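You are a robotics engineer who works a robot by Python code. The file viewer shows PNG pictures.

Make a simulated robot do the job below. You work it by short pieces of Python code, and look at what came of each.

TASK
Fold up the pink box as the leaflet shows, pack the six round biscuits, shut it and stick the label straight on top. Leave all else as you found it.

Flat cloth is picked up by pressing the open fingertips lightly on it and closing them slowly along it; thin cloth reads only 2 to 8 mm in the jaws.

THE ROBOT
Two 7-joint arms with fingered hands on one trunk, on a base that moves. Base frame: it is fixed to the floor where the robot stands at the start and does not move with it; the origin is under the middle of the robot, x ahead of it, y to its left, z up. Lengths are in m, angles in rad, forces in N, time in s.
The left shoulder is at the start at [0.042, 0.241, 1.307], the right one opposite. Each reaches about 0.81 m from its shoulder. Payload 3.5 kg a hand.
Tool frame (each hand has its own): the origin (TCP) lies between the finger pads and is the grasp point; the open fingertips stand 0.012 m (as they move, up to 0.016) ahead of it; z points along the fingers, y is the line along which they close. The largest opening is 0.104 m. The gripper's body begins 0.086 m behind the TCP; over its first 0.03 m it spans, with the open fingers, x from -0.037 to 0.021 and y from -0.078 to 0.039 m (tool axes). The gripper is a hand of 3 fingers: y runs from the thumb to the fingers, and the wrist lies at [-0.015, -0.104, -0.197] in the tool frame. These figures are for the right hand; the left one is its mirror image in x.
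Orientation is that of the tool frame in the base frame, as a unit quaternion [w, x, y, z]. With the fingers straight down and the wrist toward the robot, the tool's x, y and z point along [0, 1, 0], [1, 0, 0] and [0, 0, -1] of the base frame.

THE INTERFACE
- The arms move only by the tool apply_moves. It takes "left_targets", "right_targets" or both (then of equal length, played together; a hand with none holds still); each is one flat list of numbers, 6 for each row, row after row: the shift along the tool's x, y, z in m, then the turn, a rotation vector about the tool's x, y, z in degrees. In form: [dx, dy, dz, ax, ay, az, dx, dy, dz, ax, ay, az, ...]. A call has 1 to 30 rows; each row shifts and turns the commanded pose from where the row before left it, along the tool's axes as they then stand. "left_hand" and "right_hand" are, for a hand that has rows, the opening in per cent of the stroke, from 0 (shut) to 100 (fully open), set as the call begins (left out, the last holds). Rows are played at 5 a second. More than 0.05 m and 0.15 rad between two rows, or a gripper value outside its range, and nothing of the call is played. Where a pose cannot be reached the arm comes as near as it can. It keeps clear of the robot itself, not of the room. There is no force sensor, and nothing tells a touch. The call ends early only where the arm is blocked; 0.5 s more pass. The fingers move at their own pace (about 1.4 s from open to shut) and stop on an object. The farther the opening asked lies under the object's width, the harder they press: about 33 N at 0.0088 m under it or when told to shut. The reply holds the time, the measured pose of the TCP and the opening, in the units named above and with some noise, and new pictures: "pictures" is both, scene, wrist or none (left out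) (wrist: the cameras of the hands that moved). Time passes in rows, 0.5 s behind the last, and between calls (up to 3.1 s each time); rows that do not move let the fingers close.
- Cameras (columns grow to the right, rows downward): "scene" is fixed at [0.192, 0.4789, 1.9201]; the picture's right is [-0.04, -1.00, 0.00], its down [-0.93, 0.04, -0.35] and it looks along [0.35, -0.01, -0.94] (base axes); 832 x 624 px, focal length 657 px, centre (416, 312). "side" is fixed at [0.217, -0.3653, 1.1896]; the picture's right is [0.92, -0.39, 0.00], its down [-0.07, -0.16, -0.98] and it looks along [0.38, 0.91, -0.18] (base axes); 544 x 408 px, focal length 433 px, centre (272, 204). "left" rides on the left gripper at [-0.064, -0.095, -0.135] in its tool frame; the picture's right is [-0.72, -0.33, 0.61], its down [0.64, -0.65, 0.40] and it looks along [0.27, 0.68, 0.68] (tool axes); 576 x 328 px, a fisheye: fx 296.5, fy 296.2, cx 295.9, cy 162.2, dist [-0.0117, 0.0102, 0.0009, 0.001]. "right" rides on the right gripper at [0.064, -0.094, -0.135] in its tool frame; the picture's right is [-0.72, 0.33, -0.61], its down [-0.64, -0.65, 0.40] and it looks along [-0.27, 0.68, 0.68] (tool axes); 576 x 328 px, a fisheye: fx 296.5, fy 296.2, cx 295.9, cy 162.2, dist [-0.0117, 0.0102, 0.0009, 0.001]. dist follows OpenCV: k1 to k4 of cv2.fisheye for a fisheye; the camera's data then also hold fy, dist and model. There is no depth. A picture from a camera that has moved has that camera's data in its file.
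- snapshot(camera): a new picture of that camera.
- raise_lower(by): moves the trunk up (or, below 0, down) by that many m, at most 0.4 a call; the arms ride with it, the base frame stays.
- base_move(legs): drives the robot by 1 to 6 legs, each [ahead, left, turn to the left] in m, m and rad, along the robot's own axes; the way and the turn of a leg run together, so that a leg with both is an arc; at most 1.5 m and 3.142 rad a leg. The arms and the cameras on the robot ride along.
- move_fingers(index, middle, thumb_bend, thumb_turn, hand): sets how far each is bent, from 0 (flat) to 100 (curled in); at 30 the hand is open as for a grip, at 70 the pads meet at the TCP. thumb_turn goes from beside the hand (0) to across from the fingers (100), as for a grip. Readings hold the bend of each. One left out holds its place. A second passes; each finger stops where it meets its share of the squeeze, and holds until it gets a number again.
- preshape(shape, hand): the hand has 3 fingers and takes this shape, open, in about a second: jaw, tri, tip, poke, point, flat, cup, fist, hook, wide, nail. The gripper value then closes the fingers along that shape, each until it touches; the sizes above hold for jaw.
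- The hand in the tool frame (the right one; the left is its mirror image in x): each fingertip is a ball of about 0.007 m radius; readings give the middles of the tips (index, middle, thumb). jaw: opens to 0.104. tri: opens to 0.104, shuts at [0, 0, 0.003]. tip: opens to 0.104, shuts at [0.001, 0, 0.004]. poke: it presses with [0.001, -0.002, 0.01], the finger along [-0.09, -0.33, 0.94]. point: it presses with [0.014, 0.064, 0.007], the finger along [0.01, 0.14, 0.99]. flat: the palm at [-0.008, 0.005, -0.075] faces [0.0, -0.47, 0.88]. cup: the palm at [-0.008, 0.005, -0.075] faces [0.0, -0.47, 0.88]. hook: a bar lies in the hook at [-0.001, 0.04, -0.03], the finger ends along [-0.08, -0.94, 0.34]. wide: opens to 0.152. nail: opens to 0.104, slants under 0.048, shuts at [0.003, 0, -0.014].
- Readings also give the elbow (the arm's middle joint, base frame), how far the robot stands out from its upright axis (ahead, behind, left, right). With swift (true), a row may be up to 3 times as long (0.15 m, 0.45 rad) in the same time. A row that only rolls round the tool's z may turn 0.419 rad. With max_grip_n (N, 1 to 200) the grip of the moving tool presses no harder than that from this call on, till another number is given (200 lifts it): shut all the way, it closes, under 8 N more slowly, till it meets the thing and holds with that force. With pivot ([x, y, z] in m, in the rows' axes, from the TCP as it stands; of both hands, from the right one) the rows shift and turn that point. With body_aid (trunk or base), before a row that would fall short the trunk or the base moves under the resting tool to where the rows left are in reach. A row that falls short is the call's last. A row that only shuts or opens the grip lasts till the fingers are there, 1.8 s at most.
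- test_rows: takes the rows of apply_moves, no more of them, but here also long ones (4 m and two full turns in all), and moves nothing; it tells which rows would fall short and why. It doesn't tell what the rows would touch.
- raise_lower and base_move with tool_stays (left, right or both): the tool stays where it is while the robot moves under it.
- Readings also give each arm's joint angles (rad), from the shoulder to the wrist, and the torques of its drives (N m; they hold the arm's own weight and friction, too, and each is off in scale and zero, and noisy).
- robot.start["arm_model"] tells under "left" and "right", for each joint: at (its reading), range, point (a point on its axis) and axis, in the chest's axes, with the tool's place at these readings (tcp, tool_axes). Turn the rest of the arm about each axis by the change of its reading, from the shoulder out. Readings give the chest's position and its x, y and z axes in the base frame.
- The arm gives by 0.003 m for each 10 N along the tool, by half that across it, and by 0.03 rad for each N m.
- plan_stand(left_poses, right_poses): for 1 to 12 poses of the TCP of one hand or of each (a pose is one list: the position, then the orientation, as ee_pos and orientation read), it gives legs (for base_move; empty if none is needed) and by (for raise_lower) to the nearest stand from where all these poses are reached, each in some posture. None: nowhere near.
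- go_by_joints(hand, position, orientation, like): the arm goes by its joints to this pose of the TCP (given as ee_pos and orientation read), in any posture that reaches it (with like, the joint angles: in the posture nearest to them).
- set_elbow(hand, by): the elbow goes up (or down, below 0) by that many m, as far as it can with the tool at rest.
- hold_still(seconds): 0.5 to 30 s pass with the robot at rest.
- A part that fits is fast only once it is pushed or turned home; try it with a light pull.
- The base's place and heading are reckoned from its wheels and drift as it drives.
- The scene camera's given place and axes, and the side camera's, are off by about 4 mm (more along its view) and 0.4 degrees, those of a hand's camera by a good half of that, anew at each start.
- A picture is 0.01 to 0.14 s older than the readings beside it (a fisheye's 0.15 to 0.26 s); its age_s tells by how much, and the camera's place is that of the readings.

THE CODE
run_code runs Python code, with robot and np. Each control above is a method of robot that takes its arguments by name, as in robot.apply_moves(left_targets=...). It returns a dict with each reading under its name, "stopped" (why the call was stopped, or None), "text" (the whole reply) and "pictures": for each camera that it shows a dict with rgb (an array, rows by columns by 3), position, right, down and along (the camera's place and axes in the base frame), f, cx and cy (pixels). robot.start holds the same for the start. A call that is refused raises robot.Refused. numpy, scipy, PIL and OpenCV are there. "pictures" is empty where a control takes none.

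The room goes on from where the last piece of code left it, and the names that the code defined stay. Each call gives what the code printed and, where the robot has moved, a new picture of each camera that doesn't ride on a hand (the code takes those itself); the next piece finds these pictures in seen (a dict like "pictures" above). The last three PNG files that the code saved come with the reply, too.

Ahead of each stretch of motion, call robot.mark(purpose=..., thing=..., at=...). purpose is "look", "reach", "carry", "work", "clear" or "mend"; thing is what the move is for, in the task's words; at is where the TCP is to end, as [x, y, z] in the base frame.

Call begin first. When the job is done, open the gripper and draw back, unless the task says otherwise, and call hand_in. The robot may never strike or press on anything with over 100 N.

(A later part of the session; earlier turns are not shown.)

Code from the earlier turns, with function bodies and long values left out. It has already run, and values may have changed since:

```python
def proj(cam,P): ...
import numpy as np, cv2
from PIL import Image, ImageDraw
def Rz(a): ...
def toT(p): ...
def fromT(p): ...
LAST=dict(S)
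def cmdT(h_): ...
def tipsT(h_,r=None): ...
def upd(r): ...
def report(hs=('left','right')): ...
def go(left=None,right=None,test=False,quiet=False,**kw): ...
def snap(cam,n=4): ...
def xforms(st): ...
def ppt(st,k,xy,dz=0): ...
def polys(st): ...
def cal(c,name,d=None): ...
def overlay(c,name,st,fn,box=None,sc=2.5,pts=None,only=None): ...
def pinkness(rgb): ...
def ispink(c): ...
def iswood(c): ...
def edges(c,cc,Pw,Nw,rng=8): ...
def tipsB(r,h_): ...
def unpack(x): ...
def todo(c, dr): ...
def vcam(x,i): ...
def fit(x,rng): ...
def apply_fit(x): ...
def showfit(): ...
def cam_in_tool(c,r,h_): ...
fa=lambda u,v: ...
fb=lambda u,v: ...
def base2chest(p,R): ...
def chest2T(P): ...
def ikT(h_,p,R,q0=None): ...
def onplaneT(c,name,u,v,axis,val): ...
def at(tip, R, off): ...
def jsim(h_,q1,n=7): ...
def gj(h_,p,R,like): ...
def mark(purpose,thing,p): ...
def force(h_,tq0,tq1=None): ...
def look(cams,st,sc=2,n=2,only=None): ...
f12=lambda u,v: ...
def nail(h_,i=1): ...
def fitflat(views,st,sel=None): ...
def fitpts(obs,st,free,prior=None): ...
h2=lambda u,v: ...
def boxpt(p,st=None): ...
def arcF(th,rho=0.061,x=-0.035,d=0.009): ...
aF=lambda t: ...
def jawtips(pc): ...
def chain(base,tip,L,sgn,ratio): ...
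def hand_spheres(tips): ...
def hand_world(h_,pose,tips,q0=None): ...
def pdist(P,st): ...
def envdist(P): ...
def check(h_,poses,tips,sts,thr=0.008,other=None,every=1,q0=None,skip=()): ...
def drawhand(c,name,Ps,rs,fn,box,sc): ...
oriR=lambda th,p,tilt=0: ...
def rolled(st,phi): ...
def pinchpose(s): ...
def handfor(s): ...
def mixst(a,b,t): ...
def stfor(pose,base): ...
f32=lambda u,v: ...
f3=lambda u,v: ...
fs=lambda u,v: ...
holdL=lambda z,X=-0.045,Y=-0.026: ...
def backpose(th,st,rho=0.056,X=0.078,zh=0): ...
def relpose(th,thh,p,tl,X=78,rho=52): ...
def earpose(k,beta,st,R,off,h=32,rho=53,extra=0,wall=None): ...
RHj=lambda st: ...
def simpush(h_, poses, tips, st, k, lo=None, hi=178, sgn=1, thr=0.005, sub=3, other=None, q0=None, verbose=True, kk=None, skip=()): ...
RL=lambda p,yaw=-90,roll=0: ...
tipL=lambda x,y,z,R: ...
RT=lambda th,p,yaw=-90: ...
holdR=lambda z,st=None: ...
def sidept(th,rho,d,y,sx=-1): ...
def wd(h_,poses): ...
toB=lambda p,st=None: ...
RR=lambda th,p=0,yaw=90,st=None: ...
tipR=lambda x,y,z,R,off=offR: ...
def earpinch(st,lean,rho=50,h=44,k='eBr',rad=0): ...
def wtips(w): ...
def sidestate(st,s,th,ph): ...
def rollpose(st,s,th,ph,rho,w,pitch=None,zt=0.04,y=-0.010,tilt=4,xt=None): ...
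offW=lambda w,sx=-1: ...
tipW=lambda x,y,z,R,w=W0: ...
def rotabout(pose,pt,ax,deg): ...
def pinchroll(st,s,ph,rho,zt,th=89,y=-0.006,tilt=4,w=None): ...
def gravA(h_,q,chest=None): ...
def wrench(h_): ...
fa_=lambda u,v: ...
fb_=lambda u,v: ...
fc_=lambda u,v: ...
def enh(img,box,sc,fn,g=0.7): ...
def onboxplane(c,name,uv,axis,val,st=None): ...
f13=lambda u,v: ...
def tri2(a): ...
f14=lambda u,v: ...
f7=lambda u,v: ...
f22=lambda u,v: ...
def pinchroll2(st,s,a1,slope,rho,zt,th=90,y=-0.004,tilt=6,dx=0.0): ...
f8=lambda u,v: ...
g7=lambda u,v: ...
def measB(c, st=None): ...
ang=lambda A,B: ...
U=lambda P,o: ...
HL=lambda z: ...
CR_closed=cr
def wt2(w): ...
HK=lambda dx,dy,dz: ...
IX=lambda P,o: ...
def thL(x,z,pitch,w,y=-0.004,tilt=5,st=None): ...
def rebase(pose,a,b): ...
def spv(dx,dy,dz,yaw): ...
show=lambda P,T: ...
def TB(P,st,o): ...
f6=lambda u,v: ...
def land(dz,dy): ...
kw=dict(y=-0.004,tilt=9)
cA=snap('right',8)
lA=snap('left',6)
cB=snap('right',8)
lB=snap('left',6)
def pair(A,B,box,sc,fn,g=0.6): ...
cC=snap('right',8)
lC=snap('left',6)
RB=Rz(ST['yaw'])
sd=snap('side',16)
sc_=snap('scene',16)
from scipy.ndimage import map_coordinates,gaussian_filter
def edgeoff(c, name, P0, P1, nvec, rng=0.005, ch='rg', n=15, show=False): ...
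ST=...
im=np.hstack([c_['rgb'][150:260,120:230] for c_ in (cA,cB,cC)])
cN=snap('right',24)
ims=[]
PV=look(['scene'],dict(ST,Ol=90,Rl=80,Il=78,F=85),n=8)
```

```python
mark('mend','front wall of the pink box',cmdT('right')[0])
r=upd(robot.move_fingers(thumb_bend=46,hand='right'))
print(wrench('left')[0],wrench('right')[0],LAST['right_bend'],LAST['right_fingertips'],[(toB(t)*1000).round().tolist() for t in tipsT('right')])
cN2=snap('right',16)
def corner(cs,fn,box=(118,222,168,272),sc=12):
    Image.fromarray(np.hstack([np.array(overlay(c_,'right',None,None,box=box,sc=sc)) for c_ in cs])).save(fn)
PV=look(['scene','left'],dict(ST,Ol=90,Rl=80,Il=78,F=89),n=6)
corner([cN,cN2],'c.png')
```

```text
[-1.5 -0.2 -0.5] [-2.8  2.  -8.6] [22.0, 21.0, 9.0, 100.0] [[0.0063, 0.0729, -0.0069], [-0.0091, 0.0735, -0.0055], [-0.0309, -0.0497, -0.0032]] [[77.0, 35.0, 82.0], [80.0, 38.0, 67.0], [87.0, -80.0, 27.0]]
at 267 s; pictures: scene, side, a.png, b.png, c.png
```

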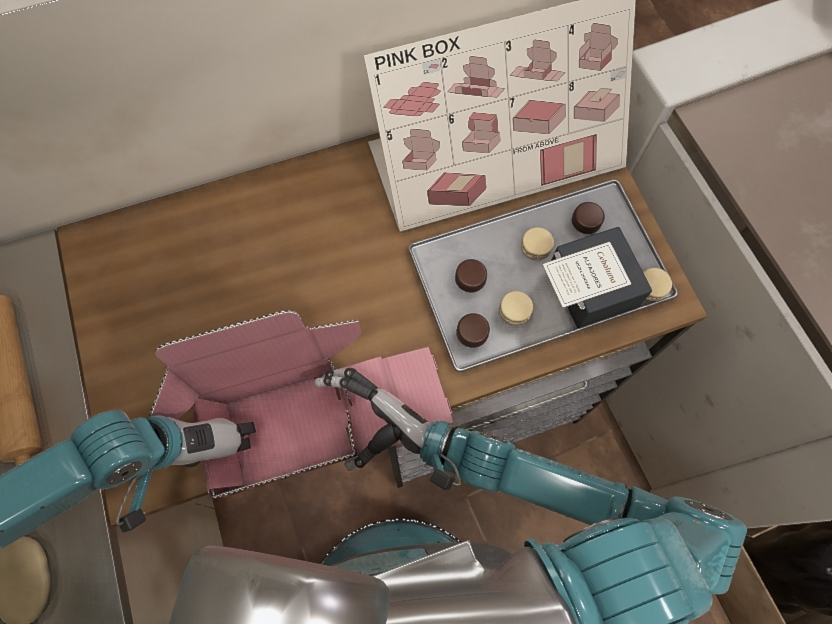

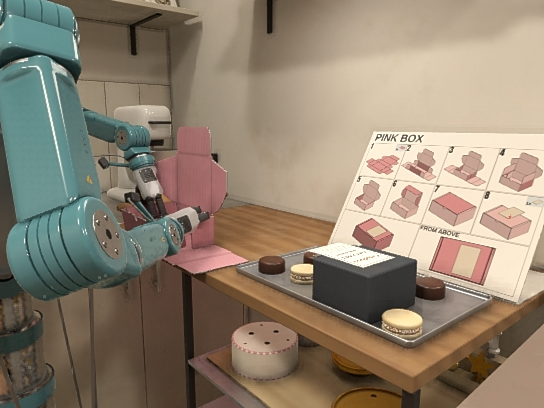

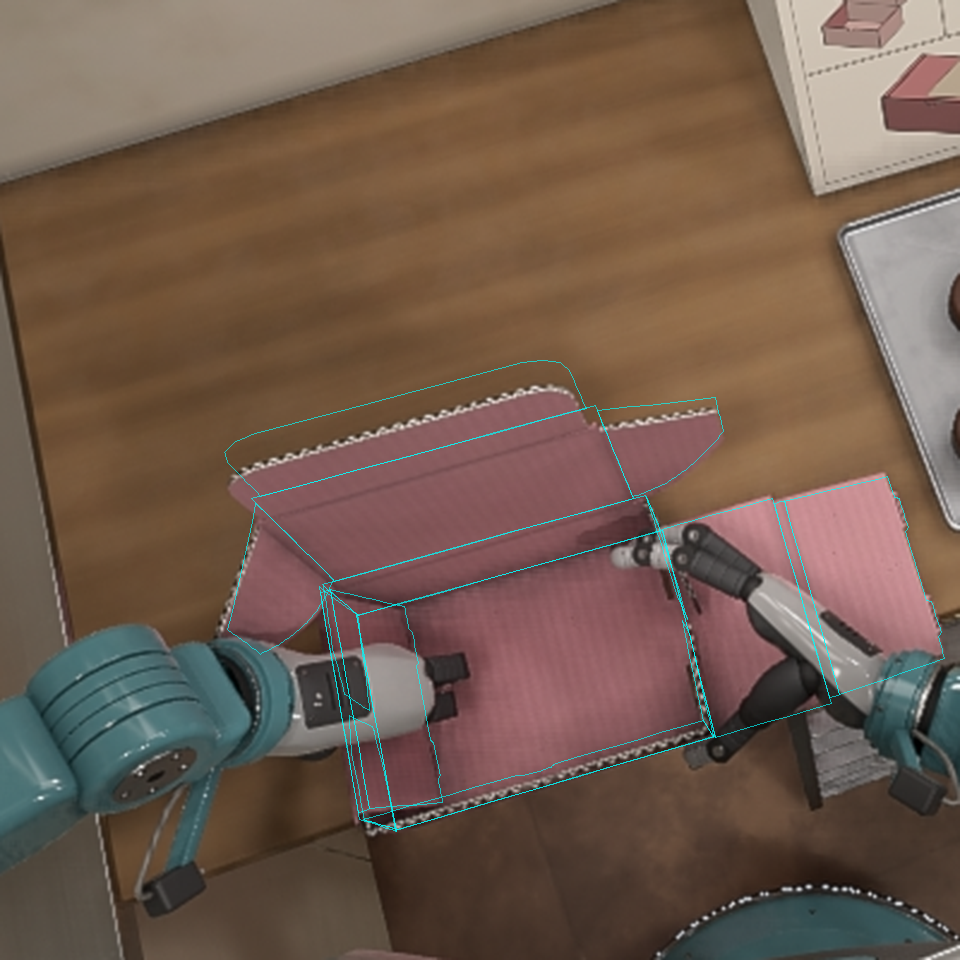

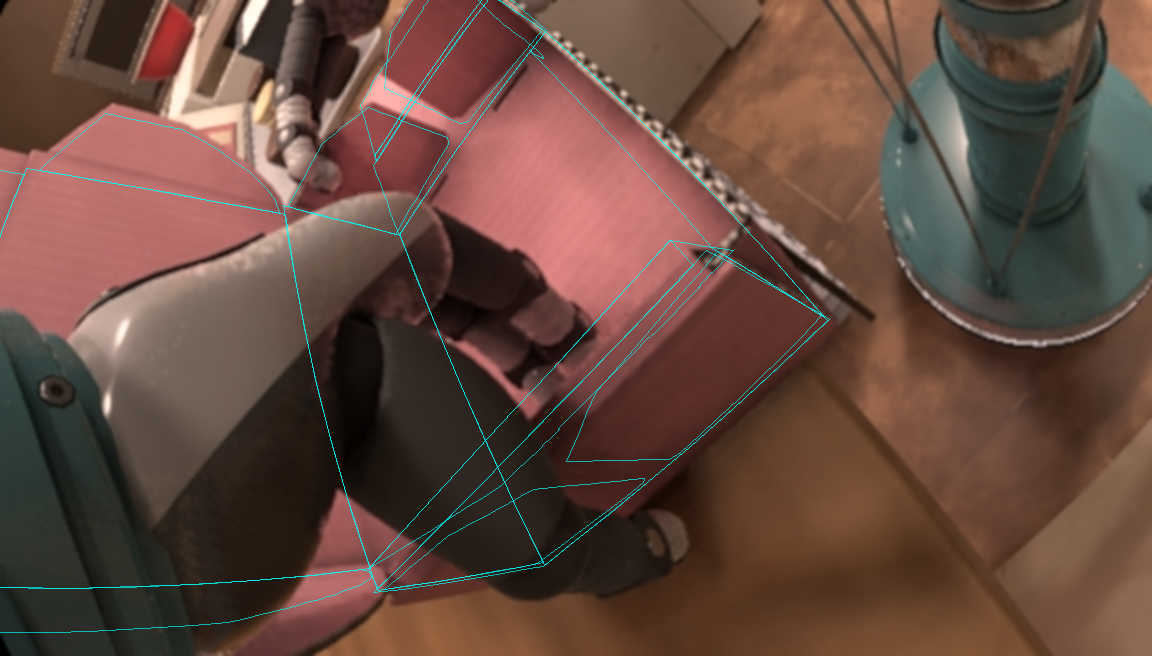

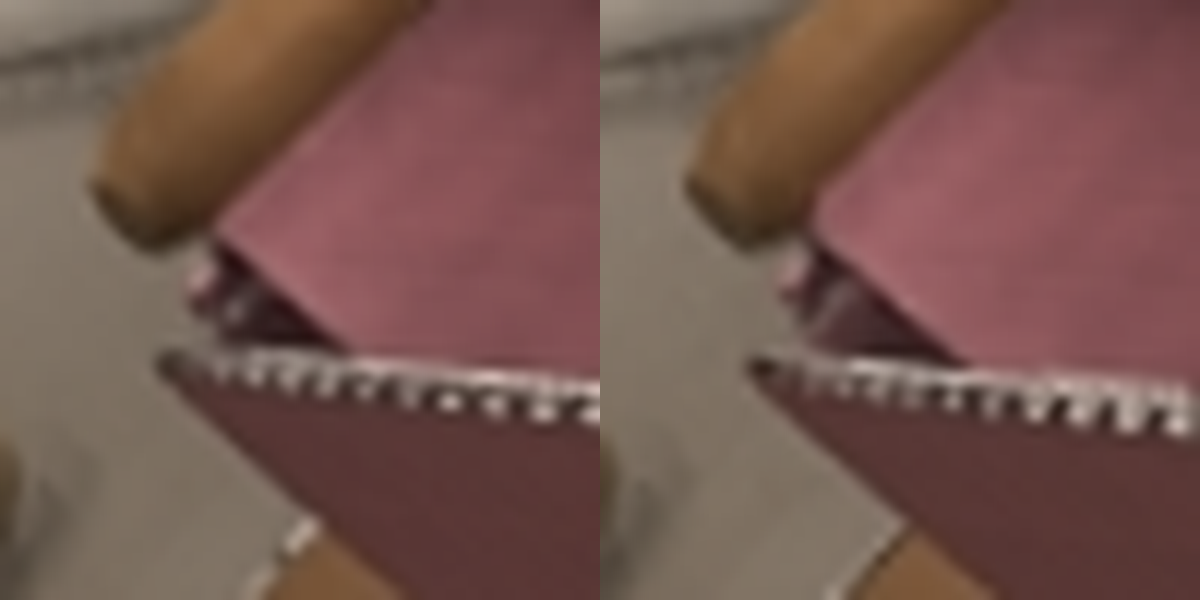

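```python
ST.update(B=90)
W2=0.047
PL=[thL(-0.122,0.041,-8,W2,**kw),thL(-0.116,0.046,-5,W2,**kw),thL(-0.1112,0.048,-3,W2,**kw)]
pr=cmdT('right');piv=boxpt([0.101,0.040,0.071])
PR=[pr]*2
for a_ in (3,6,9,12):
    p,R=rotabout(pr,piv,RB[:,0],-a_);PR.append((p+RB@np.array([0,0.00018*a_,-0.00008*a_]),R))
print([(toB(PR[-1][0]+PR[-1][1]@np.array(t))*1000).round().tolist() for t in LAST['right_fingertips']])
go(left=PL,right=PR)
print(wrench('left')[0],wrench('right')[0],LAST['right_bend'],LAST['right_fingertips'],[(toB(t)*1000).round().tolist() for t in tipsT('right')],[(toB(t)*1000).round().tolist() for t in tipsT('left')])
PV=look(['scene','left','right'],dict(ST,Ol=90,Rl=58,Il=80,F=89),n=6)
```

```text
[[79.0, 39.0, 77.0], [81.0, 38.0, 62.0], [89.0, -86.0, 49.0]]
left tcp [ -63.  -104.3   50.5] err [-1.2  2.  -0.4] rot [-0.1  0.1  0.1] w 0.0462 wide [52.0, 52.0, 52.0, 100.0]
   tips [[-33.4, -110.2, 44.1], [-32.2, -93.7, 46.3], [-95.8, -102.3, 48.1]] q [1.27, 0.93, -1.65, 2.09, 1.35, -0.77, -0.55] elb [-401.0, -239.0, 322.0]
right tcp [  89.8 -145.8   79.4] err [-2.7 -0.7  4.6] rot [ 1.7 -0.2 -0.2] w 0.1149 fingers [22.0, 22.0, 32.0, 100.0]
   tips [[96.7, -72.7, 83.9], [99.7, -72.2, 69.3], [98.4, -197.9, 53.3]] q [-0.02, 0.77, -0.78, 2.15, 0.19, -0.17, 1.72] elb [499.0, -426.0, 159.0]
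[ 0.9  0.2 -0.6] [-1.4  0.6 -8.1] [22.0, 22.0, 32.0, 100.0] [[0.0063, 0.0729, -0.0069], [-0.0085, 0.0742, -0.0063], [-0.03, -0.0507, -0.0024]] [[76.0, 38.0, 84.0], [79.0, 39.0, 69.0], [85.0, -87.0, 53.0]] [[-51.0, -7.0, 44.0], [-51.0, 10.0, 46.0], [-114.0, -2.0, 48.0]]
at 269 s; pictures: scene, side, a.png, b.png, c.png
```

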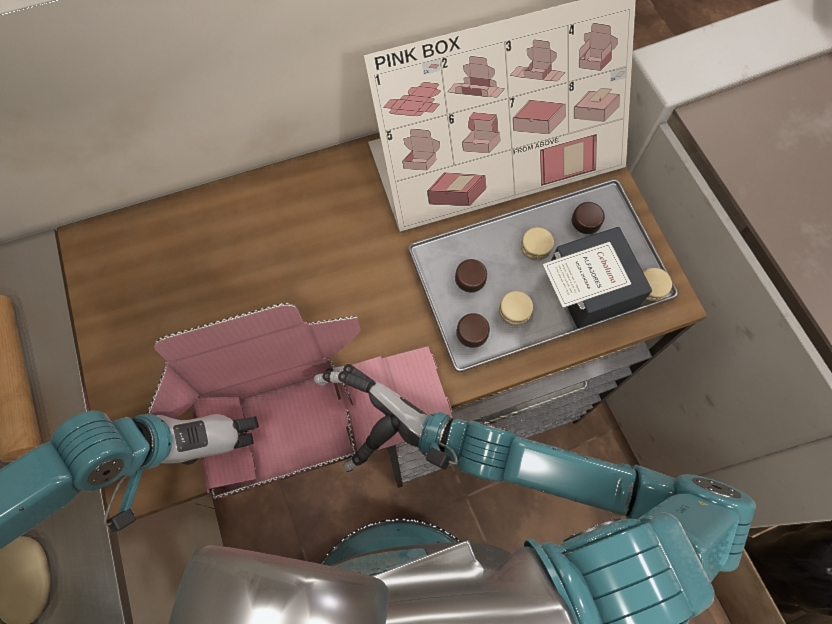

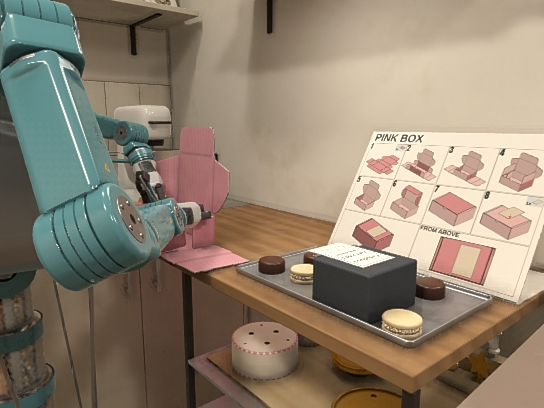

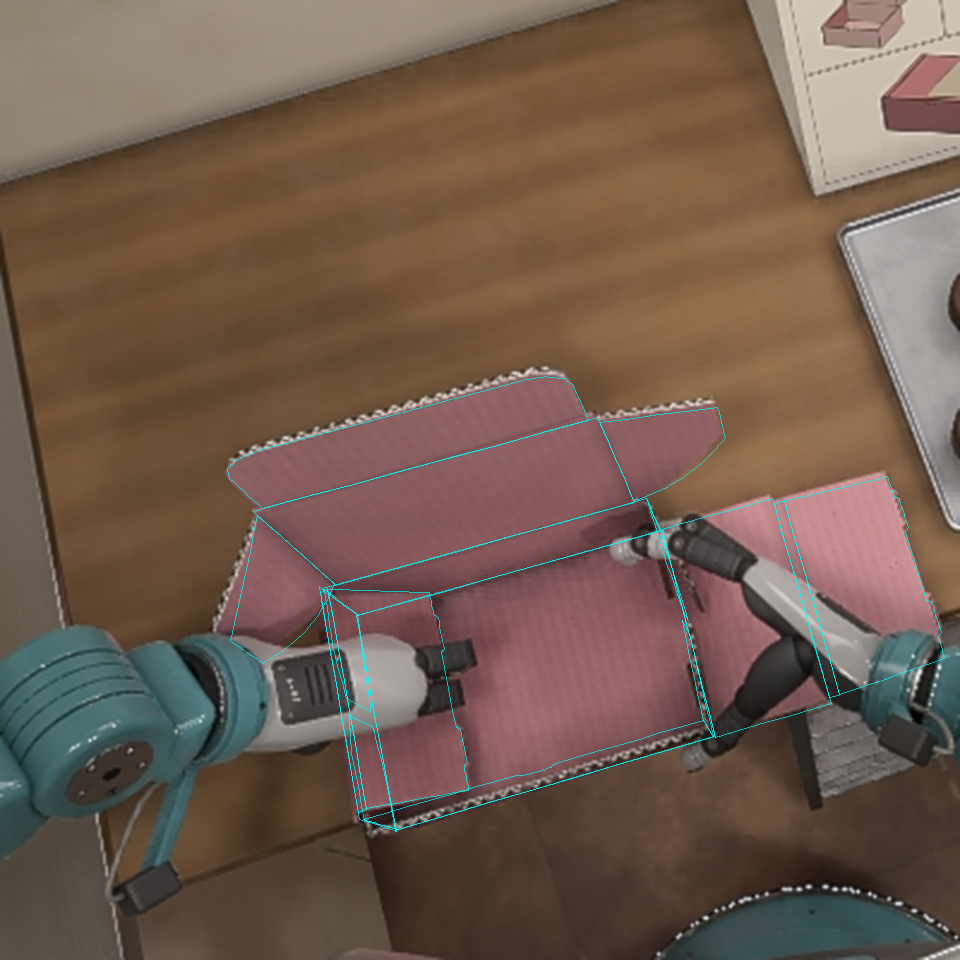

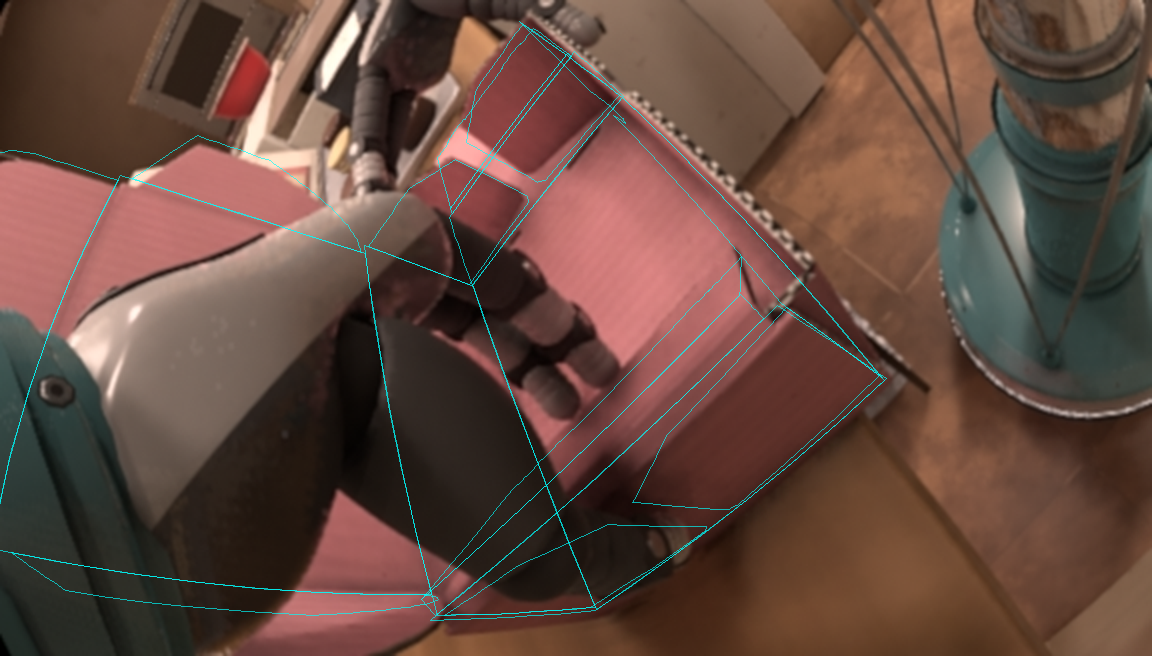

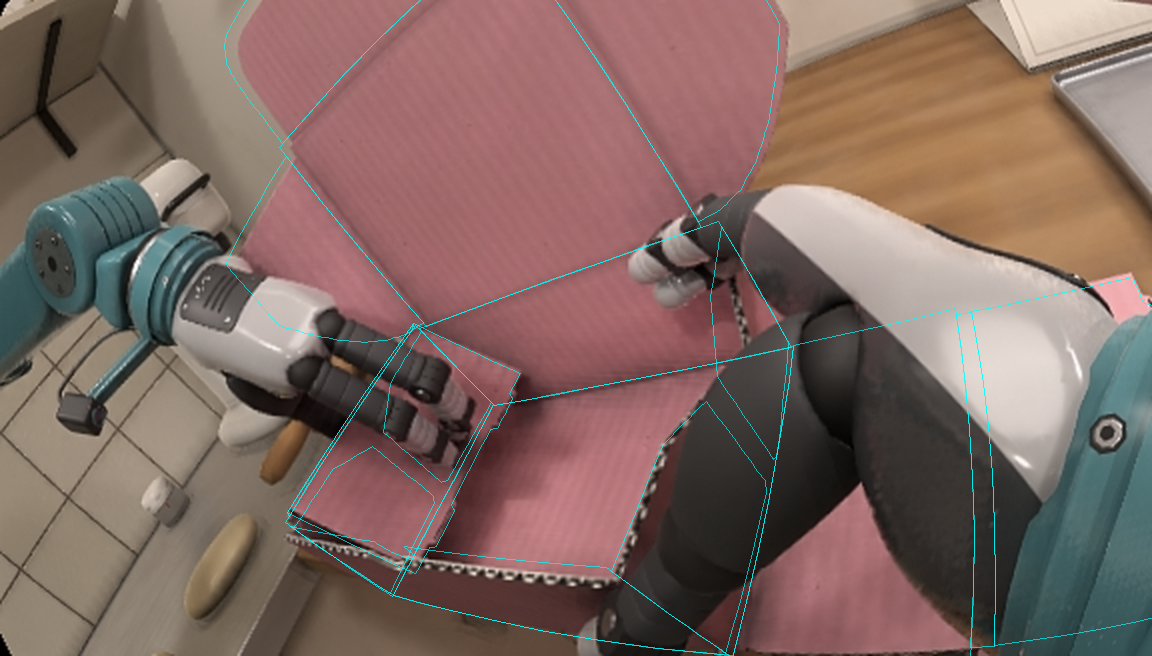

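```python
r=upd(robot.move_fingers(thumb_bend=54,hand='right'))
print(wrench('left')[0],wrench('right')[0],LAST['right_bend'],LAST['right_fingertips'],[(toB(t)*1000).round().tolist() for t in tipsT('right')])
PV=look(['scene','left','right'],dict(ST,Ol=90,Rl=58,Il=80,F=89),n=6)
```

```text
[ 1.3  0.5 -0.3] [-3.3  2.4 -9. ] [22.0, 22.0, 12.0, 100.0] [[0.0063, 0.0729, -0.0069], [-0.008, 0.0738, -0.0063], [-0.0322, -0.0507, -0.0039]] [[76.0, 38.0, 84.0], [79.0, 38.0, 70.0], [87.0, -87.0, 52.0]]
at 270 s; pictures: scene, side, a.png, b.png, c.png
```

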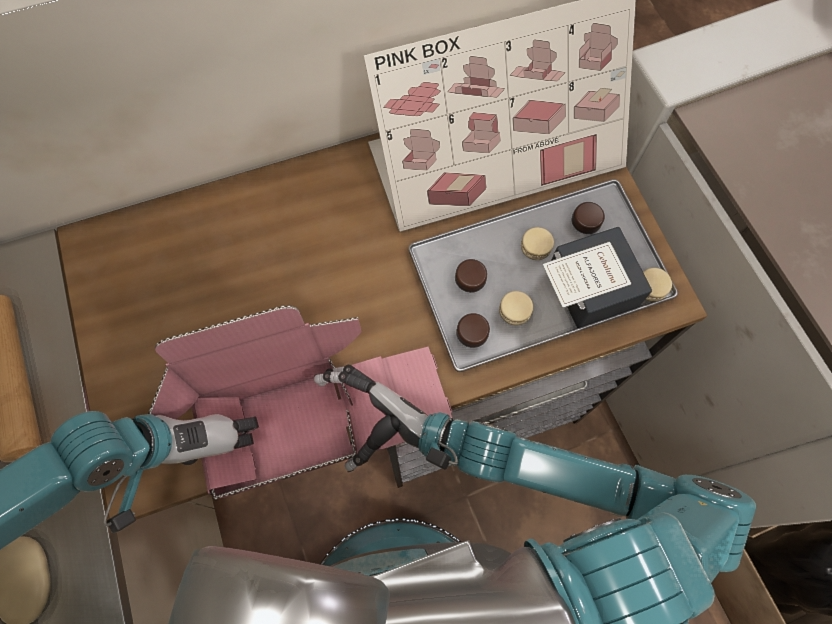

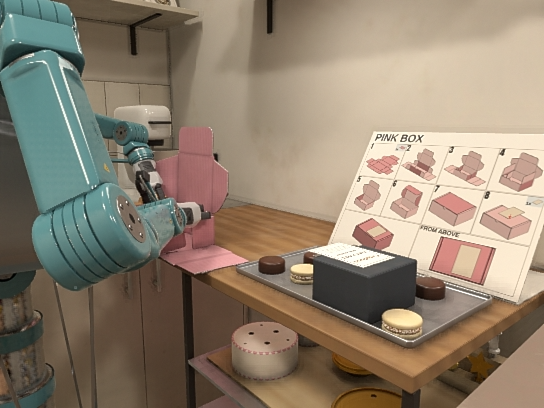

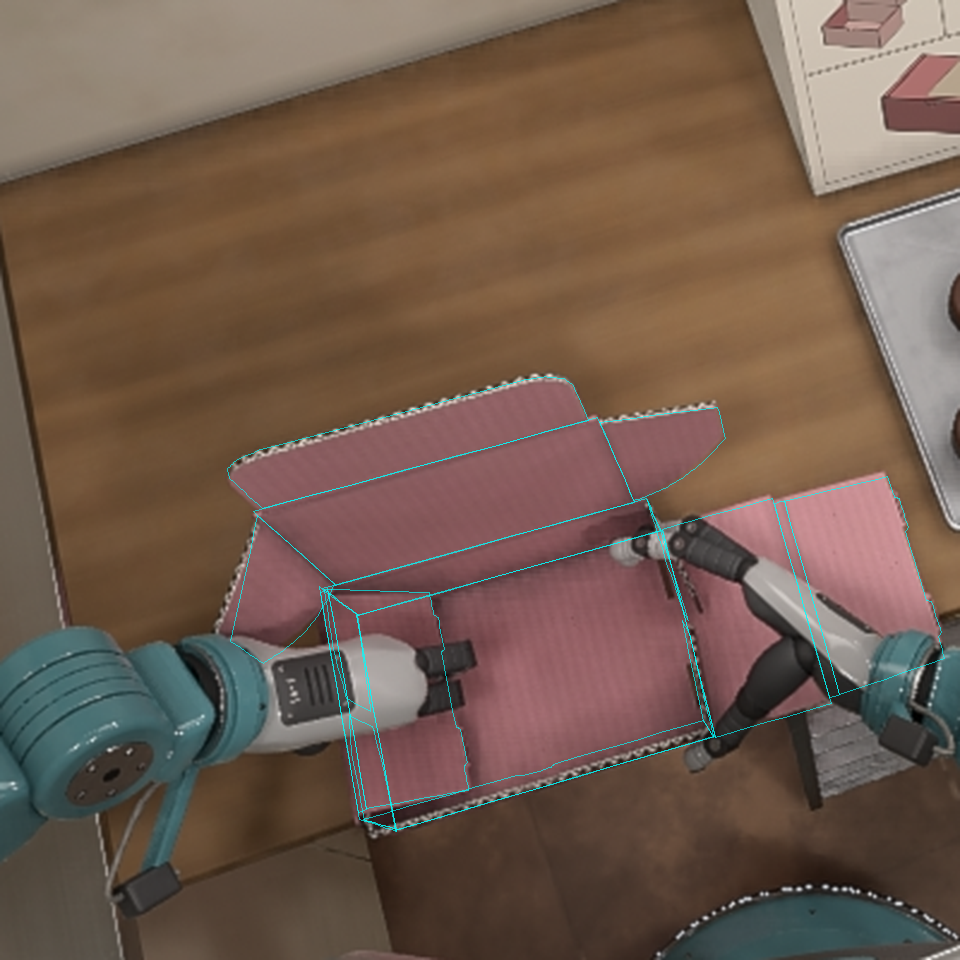

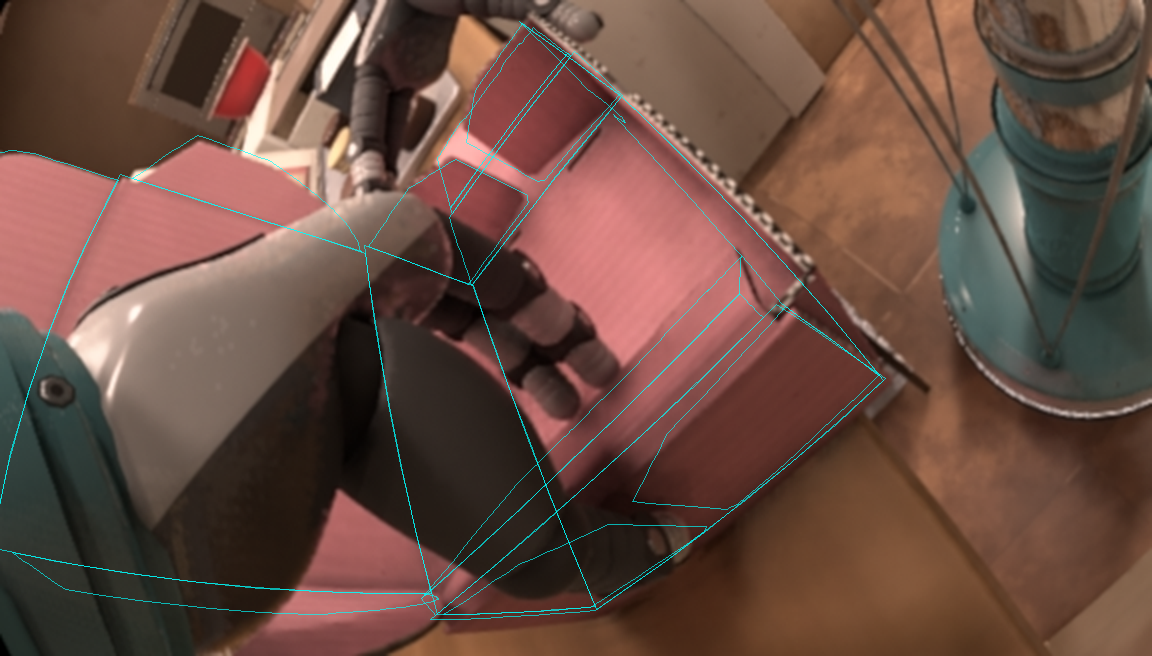

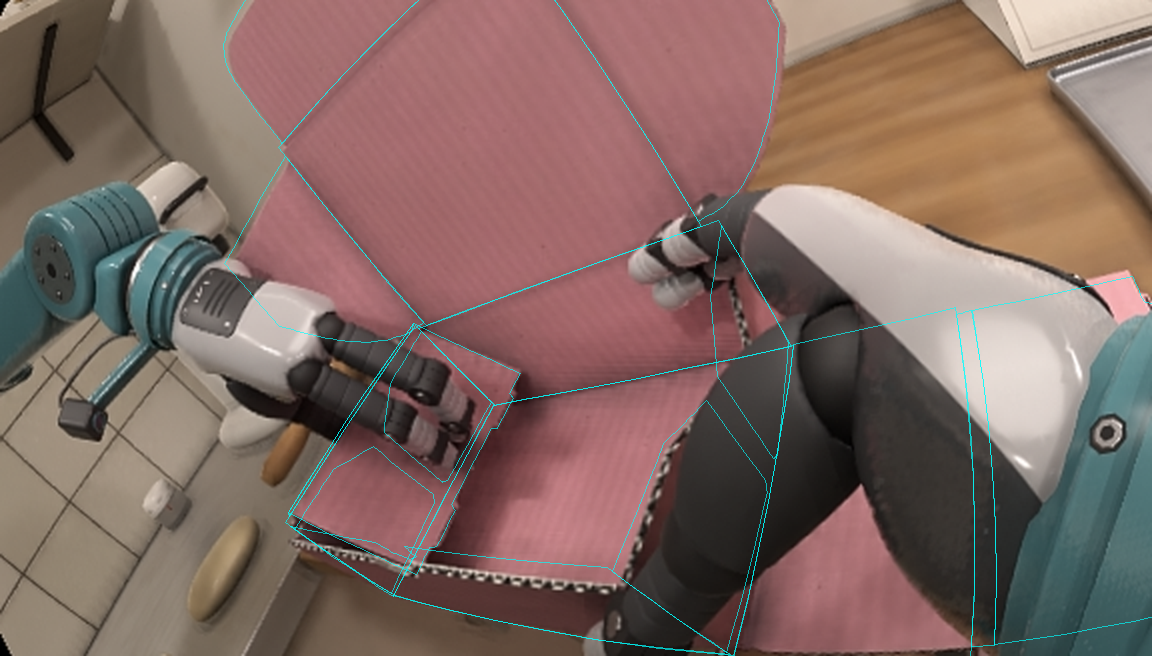

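```python
import inspect
import types
fs_=[(k,v) for k,v in globals().items() if isinstance(v,types.FunctionType) and not k.startswith('_')]
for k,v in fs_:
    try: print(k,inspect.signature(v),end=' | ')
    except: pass
print()
print(ST)
print(LAST.keys())
report()
```

```text
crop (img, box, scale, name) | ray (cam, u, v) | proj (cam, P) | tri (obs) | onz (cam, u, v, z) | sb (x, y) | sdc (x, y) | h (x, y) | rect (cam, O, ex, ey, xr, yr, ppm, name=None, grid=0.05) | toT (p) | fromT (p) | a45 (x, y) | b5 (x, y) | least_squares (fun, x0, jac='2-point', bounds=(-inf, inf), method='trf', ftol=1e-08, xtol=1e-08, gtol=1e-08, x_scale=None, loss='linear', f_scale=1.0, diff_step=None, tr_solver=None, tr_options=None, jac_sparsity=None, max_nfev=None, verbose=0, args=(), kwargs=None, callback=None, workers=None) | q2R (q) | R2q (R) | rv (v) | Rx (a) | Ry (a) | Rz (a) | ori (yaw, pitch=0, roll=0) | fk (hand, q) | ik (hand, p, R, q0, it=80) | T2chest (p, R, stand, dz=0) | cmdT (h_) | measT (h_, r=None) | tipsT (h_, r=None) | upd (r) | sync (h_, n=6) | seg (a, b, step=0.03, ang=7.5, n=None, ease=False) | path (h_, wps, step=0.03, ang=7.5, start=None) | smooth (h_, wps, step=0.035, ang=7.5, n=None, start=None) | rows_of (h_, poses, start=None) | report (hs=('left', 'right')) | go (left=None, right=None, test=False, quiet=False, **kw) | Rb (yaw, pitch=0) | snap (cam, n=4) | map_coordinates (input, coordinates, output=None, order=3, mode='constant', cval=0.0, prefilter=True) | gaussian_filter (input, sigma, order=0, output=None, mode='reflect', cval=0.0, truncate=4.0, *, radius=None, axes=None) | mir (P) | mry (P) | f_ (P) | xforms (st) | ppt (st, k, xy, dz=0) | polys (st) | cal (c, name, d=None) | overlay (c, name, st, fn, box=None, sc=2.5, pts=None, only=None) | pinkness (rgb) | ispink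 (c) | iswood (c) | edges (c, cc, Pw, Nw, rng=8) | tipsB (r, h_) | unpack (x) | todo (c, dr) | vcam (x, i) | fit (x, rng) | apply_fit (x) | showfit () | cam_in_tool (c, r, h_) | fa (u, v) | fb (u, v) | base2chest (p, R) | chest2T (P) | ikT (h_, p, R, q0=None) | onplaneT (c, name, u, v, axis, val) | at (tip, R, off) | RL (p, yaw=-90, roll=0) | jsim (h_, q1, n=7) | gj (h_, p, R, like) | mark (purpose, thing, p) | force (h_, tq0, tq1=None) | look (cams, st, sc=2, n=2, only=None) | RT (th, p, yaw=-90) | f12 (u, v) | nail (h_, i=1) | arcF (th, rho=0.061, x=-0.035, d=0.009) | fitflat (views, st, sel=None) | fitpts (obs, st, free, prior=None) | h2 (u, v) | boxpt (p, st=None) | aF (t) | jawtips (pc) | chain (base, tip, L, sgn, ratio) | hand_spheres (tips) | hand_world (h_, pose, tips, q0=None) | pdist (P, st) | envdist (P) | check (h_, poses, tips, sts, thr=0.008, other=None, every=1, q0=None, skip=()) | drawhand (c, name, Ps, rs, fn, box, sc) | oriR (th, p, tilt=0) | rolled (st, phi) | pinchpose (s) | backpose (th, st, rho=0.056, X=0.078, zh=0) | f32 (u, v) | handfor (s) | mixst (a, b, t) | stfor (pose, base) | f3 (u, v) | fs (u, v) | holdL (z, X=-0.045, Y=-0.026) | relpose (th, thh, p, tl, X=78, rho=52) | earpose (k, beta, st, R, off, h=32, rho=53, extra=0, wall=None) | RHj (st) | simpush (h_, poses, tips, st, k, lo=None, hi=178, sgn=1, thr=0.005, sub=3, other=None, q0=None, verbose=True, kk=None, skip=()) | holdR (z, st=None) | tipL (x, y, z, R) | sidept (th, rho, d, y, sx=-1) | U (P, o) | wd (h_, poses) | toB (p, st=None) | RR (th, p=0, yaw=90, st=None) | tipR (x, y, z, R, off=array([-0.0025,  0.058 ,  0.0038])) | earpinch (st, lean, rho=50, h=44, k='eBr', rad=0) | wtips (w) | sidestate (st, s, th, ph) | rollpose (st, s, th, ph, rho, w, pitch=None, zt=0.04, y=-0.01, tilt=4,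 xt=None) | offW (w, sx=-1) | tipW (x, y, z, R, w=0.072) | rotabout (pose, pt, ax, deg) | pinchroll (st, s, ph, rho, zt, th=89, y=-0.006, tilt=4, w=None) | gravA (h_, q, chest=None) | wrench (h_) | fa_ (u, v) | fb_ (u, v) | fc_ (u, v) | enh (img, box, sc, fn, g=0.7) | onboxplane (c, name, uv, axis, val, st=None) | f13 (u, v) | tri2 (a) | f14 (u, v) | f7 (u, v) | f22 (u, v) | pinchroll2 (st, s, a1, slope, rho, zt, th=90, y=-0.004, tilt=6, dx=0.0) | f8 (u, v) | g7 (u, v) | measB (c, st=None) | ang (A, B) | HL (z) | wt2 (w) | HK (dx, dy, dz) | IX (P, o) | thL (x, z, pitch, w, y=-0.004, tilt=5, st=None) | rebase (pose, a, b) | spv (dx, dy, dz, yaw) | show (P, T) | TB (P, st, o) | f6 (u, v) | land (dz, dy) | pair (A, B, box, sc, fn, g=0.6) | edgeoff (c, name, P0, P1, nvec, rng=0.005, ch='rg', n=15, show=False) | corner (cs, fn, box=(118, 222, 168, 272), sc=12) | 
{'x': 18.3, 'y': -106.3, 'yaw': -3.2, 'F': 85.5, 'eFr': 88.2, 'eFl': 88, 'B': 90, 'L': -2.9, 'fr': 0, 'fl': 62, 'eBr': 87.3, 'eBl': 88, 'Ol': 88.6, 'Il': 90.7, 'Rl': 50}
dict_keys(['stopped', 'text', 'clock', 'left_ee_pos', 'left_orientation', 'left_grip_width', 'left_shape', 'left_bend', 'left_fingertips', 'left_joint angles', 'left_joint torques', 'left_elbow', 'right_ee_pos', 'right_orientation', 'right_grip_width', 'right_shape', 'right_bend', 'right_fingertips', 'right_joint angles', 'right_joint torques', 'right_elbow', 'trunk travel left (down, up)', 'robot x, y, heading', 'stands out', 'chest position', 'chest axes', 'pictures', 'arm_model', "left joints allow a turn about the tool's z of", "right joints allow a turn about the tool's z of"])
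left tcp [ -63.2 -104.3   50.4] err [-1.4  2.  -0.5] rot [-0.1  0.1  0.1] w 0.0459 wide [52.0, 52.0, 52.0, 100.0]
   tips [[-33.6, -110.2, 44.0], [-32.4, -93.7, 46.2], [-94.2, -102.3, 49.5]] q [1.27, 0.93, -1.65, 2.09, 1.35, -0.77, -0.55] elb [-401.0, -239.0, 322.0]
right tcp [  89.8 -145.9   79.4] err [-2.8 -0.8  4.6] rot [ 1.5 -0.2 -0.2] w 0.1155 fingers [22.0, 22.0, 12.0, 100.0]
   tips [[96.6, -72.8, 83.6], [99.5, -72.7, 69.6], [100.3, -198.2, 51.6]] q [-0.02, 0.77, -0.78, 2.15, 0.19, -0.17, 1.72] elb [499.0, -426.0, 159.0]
at 270 s; pictures: none, as the robot has not moved
```

```python
import dis
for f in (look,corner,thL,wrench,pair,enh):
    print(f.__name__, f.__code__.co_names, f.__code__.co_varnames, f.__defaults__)
cS=snap('scene',4);cD=snap('side',4);cR=snap('right',4);cL=snap('left',4)
Image.fromarray(cS['rgb']).save('a.png')
Image.fromarray(cR['rgb']).resize((1152,656),Image.LANCZOS).save('b.png')
Image.fromarray(cL['rgb']).resize((1152,656),Image.LANCZOS).save('c.png')
print(wrench('right'),wrench('left'))
```

```text
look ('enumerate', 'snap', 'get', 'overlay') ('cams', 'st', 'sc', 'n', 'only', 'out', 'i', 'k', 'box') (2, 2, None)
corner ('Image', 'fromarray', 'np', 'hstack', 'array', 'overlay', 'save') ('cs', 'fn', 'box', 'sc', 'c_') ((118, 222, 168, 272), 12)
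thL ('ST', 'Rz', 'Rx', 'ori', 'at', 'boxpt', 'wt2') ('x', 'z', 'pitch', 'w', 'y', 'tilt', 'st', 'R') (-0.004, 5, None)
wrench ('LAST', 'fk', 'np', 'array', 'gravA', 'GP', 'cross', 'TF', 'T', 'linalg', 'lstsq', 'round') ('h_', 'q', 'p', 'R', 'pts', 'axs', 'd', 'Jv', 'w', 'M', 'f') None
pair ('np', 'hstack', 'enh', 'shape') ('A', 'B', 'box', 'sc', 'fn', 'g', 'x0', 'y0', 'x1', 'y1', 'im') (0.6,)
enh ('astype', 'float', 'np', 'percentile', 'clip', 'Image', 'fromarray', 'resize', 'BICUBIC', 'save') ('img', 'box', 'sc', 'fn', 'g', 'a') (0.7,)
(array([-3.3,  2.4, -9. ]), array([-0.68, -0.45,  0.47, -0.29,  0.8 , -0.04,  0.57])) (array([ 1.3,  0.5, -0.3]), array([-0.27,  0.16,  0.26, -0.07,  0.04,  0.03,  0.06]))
at 270 s; pictures: a.png, b.png, c.png
```

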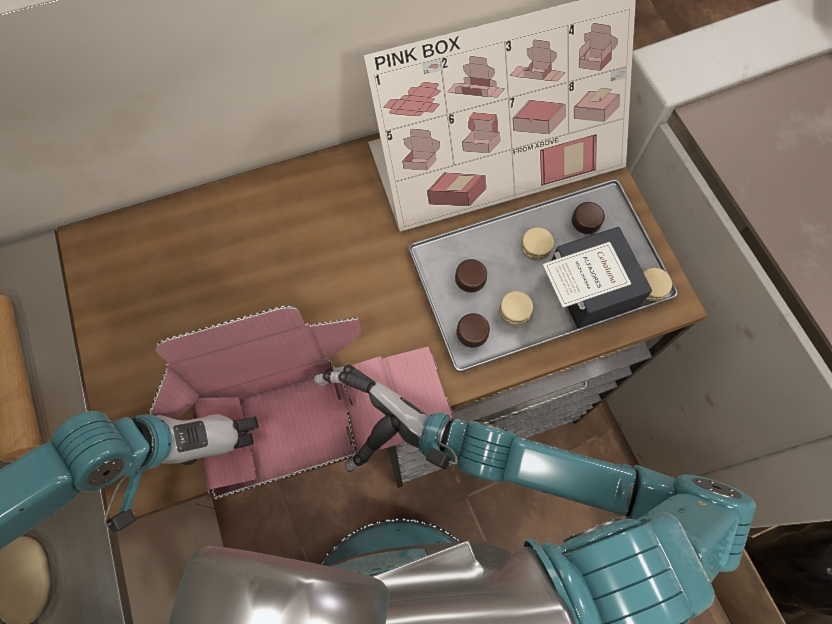

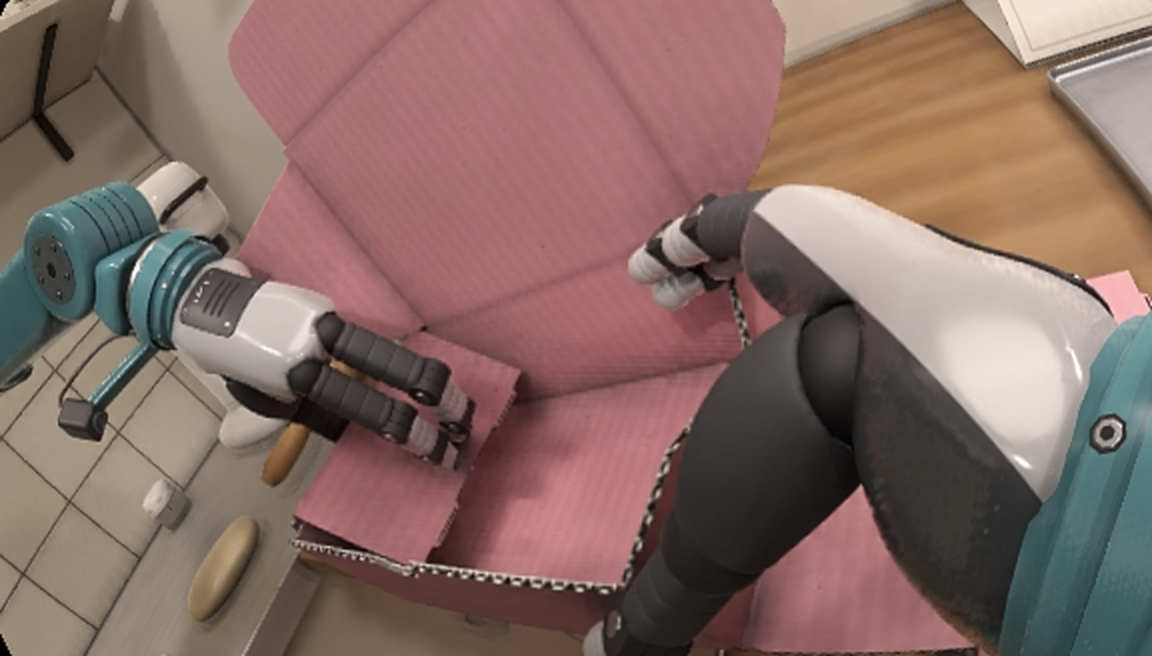

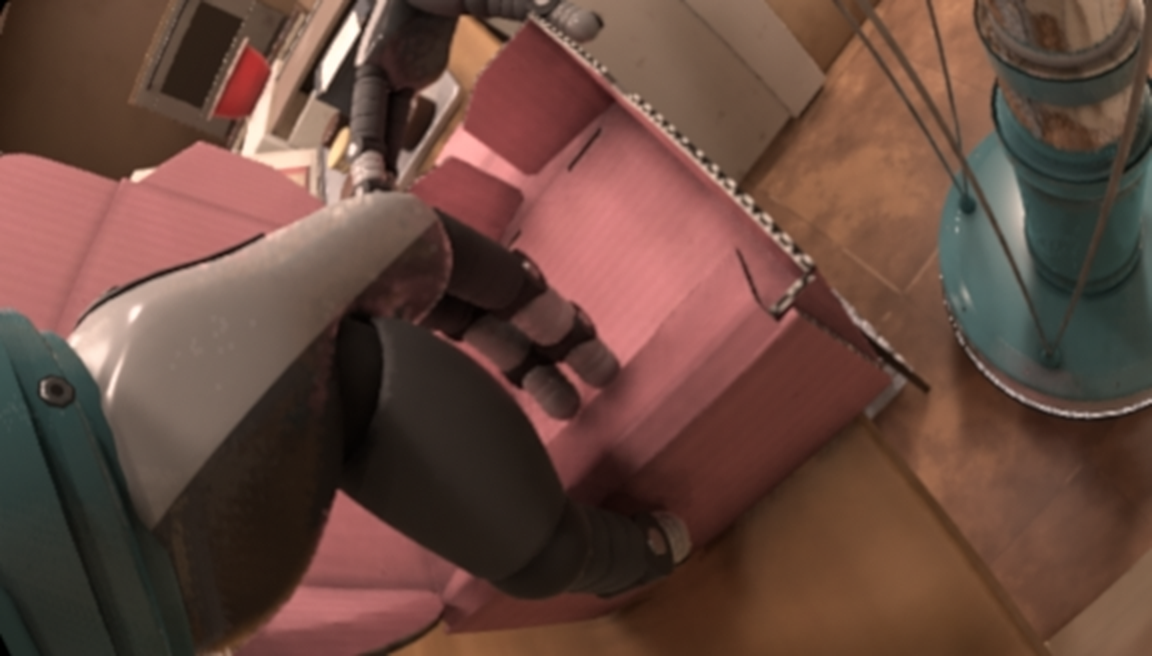

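```python
enh(cS['rgb'],(290,340,450,500),6,'a.png',0.8)
enh(cD['rgb'],(0,100,300,330),4,'b.png',0.7)
enh(cL['rgb'],(160,0,340,130),6,'c.png',0.7)
print((np.array([toB(t) for t in tipsT('right')])*1000).round(1), LAST['right_fingertips'])
```

```text
[[ 76.3  37.8  83.6]
 [ 79.2  38.1  69.6]
 [ 87.  -87.2  51.6]] [[0.0063, 0.0729, -0.0069], [-0.008, 0.0738, -0.0063], [-0.0322, -0.0507, -0.0039]]
at 270 s; pictures: a.png, b.png, c.png
```

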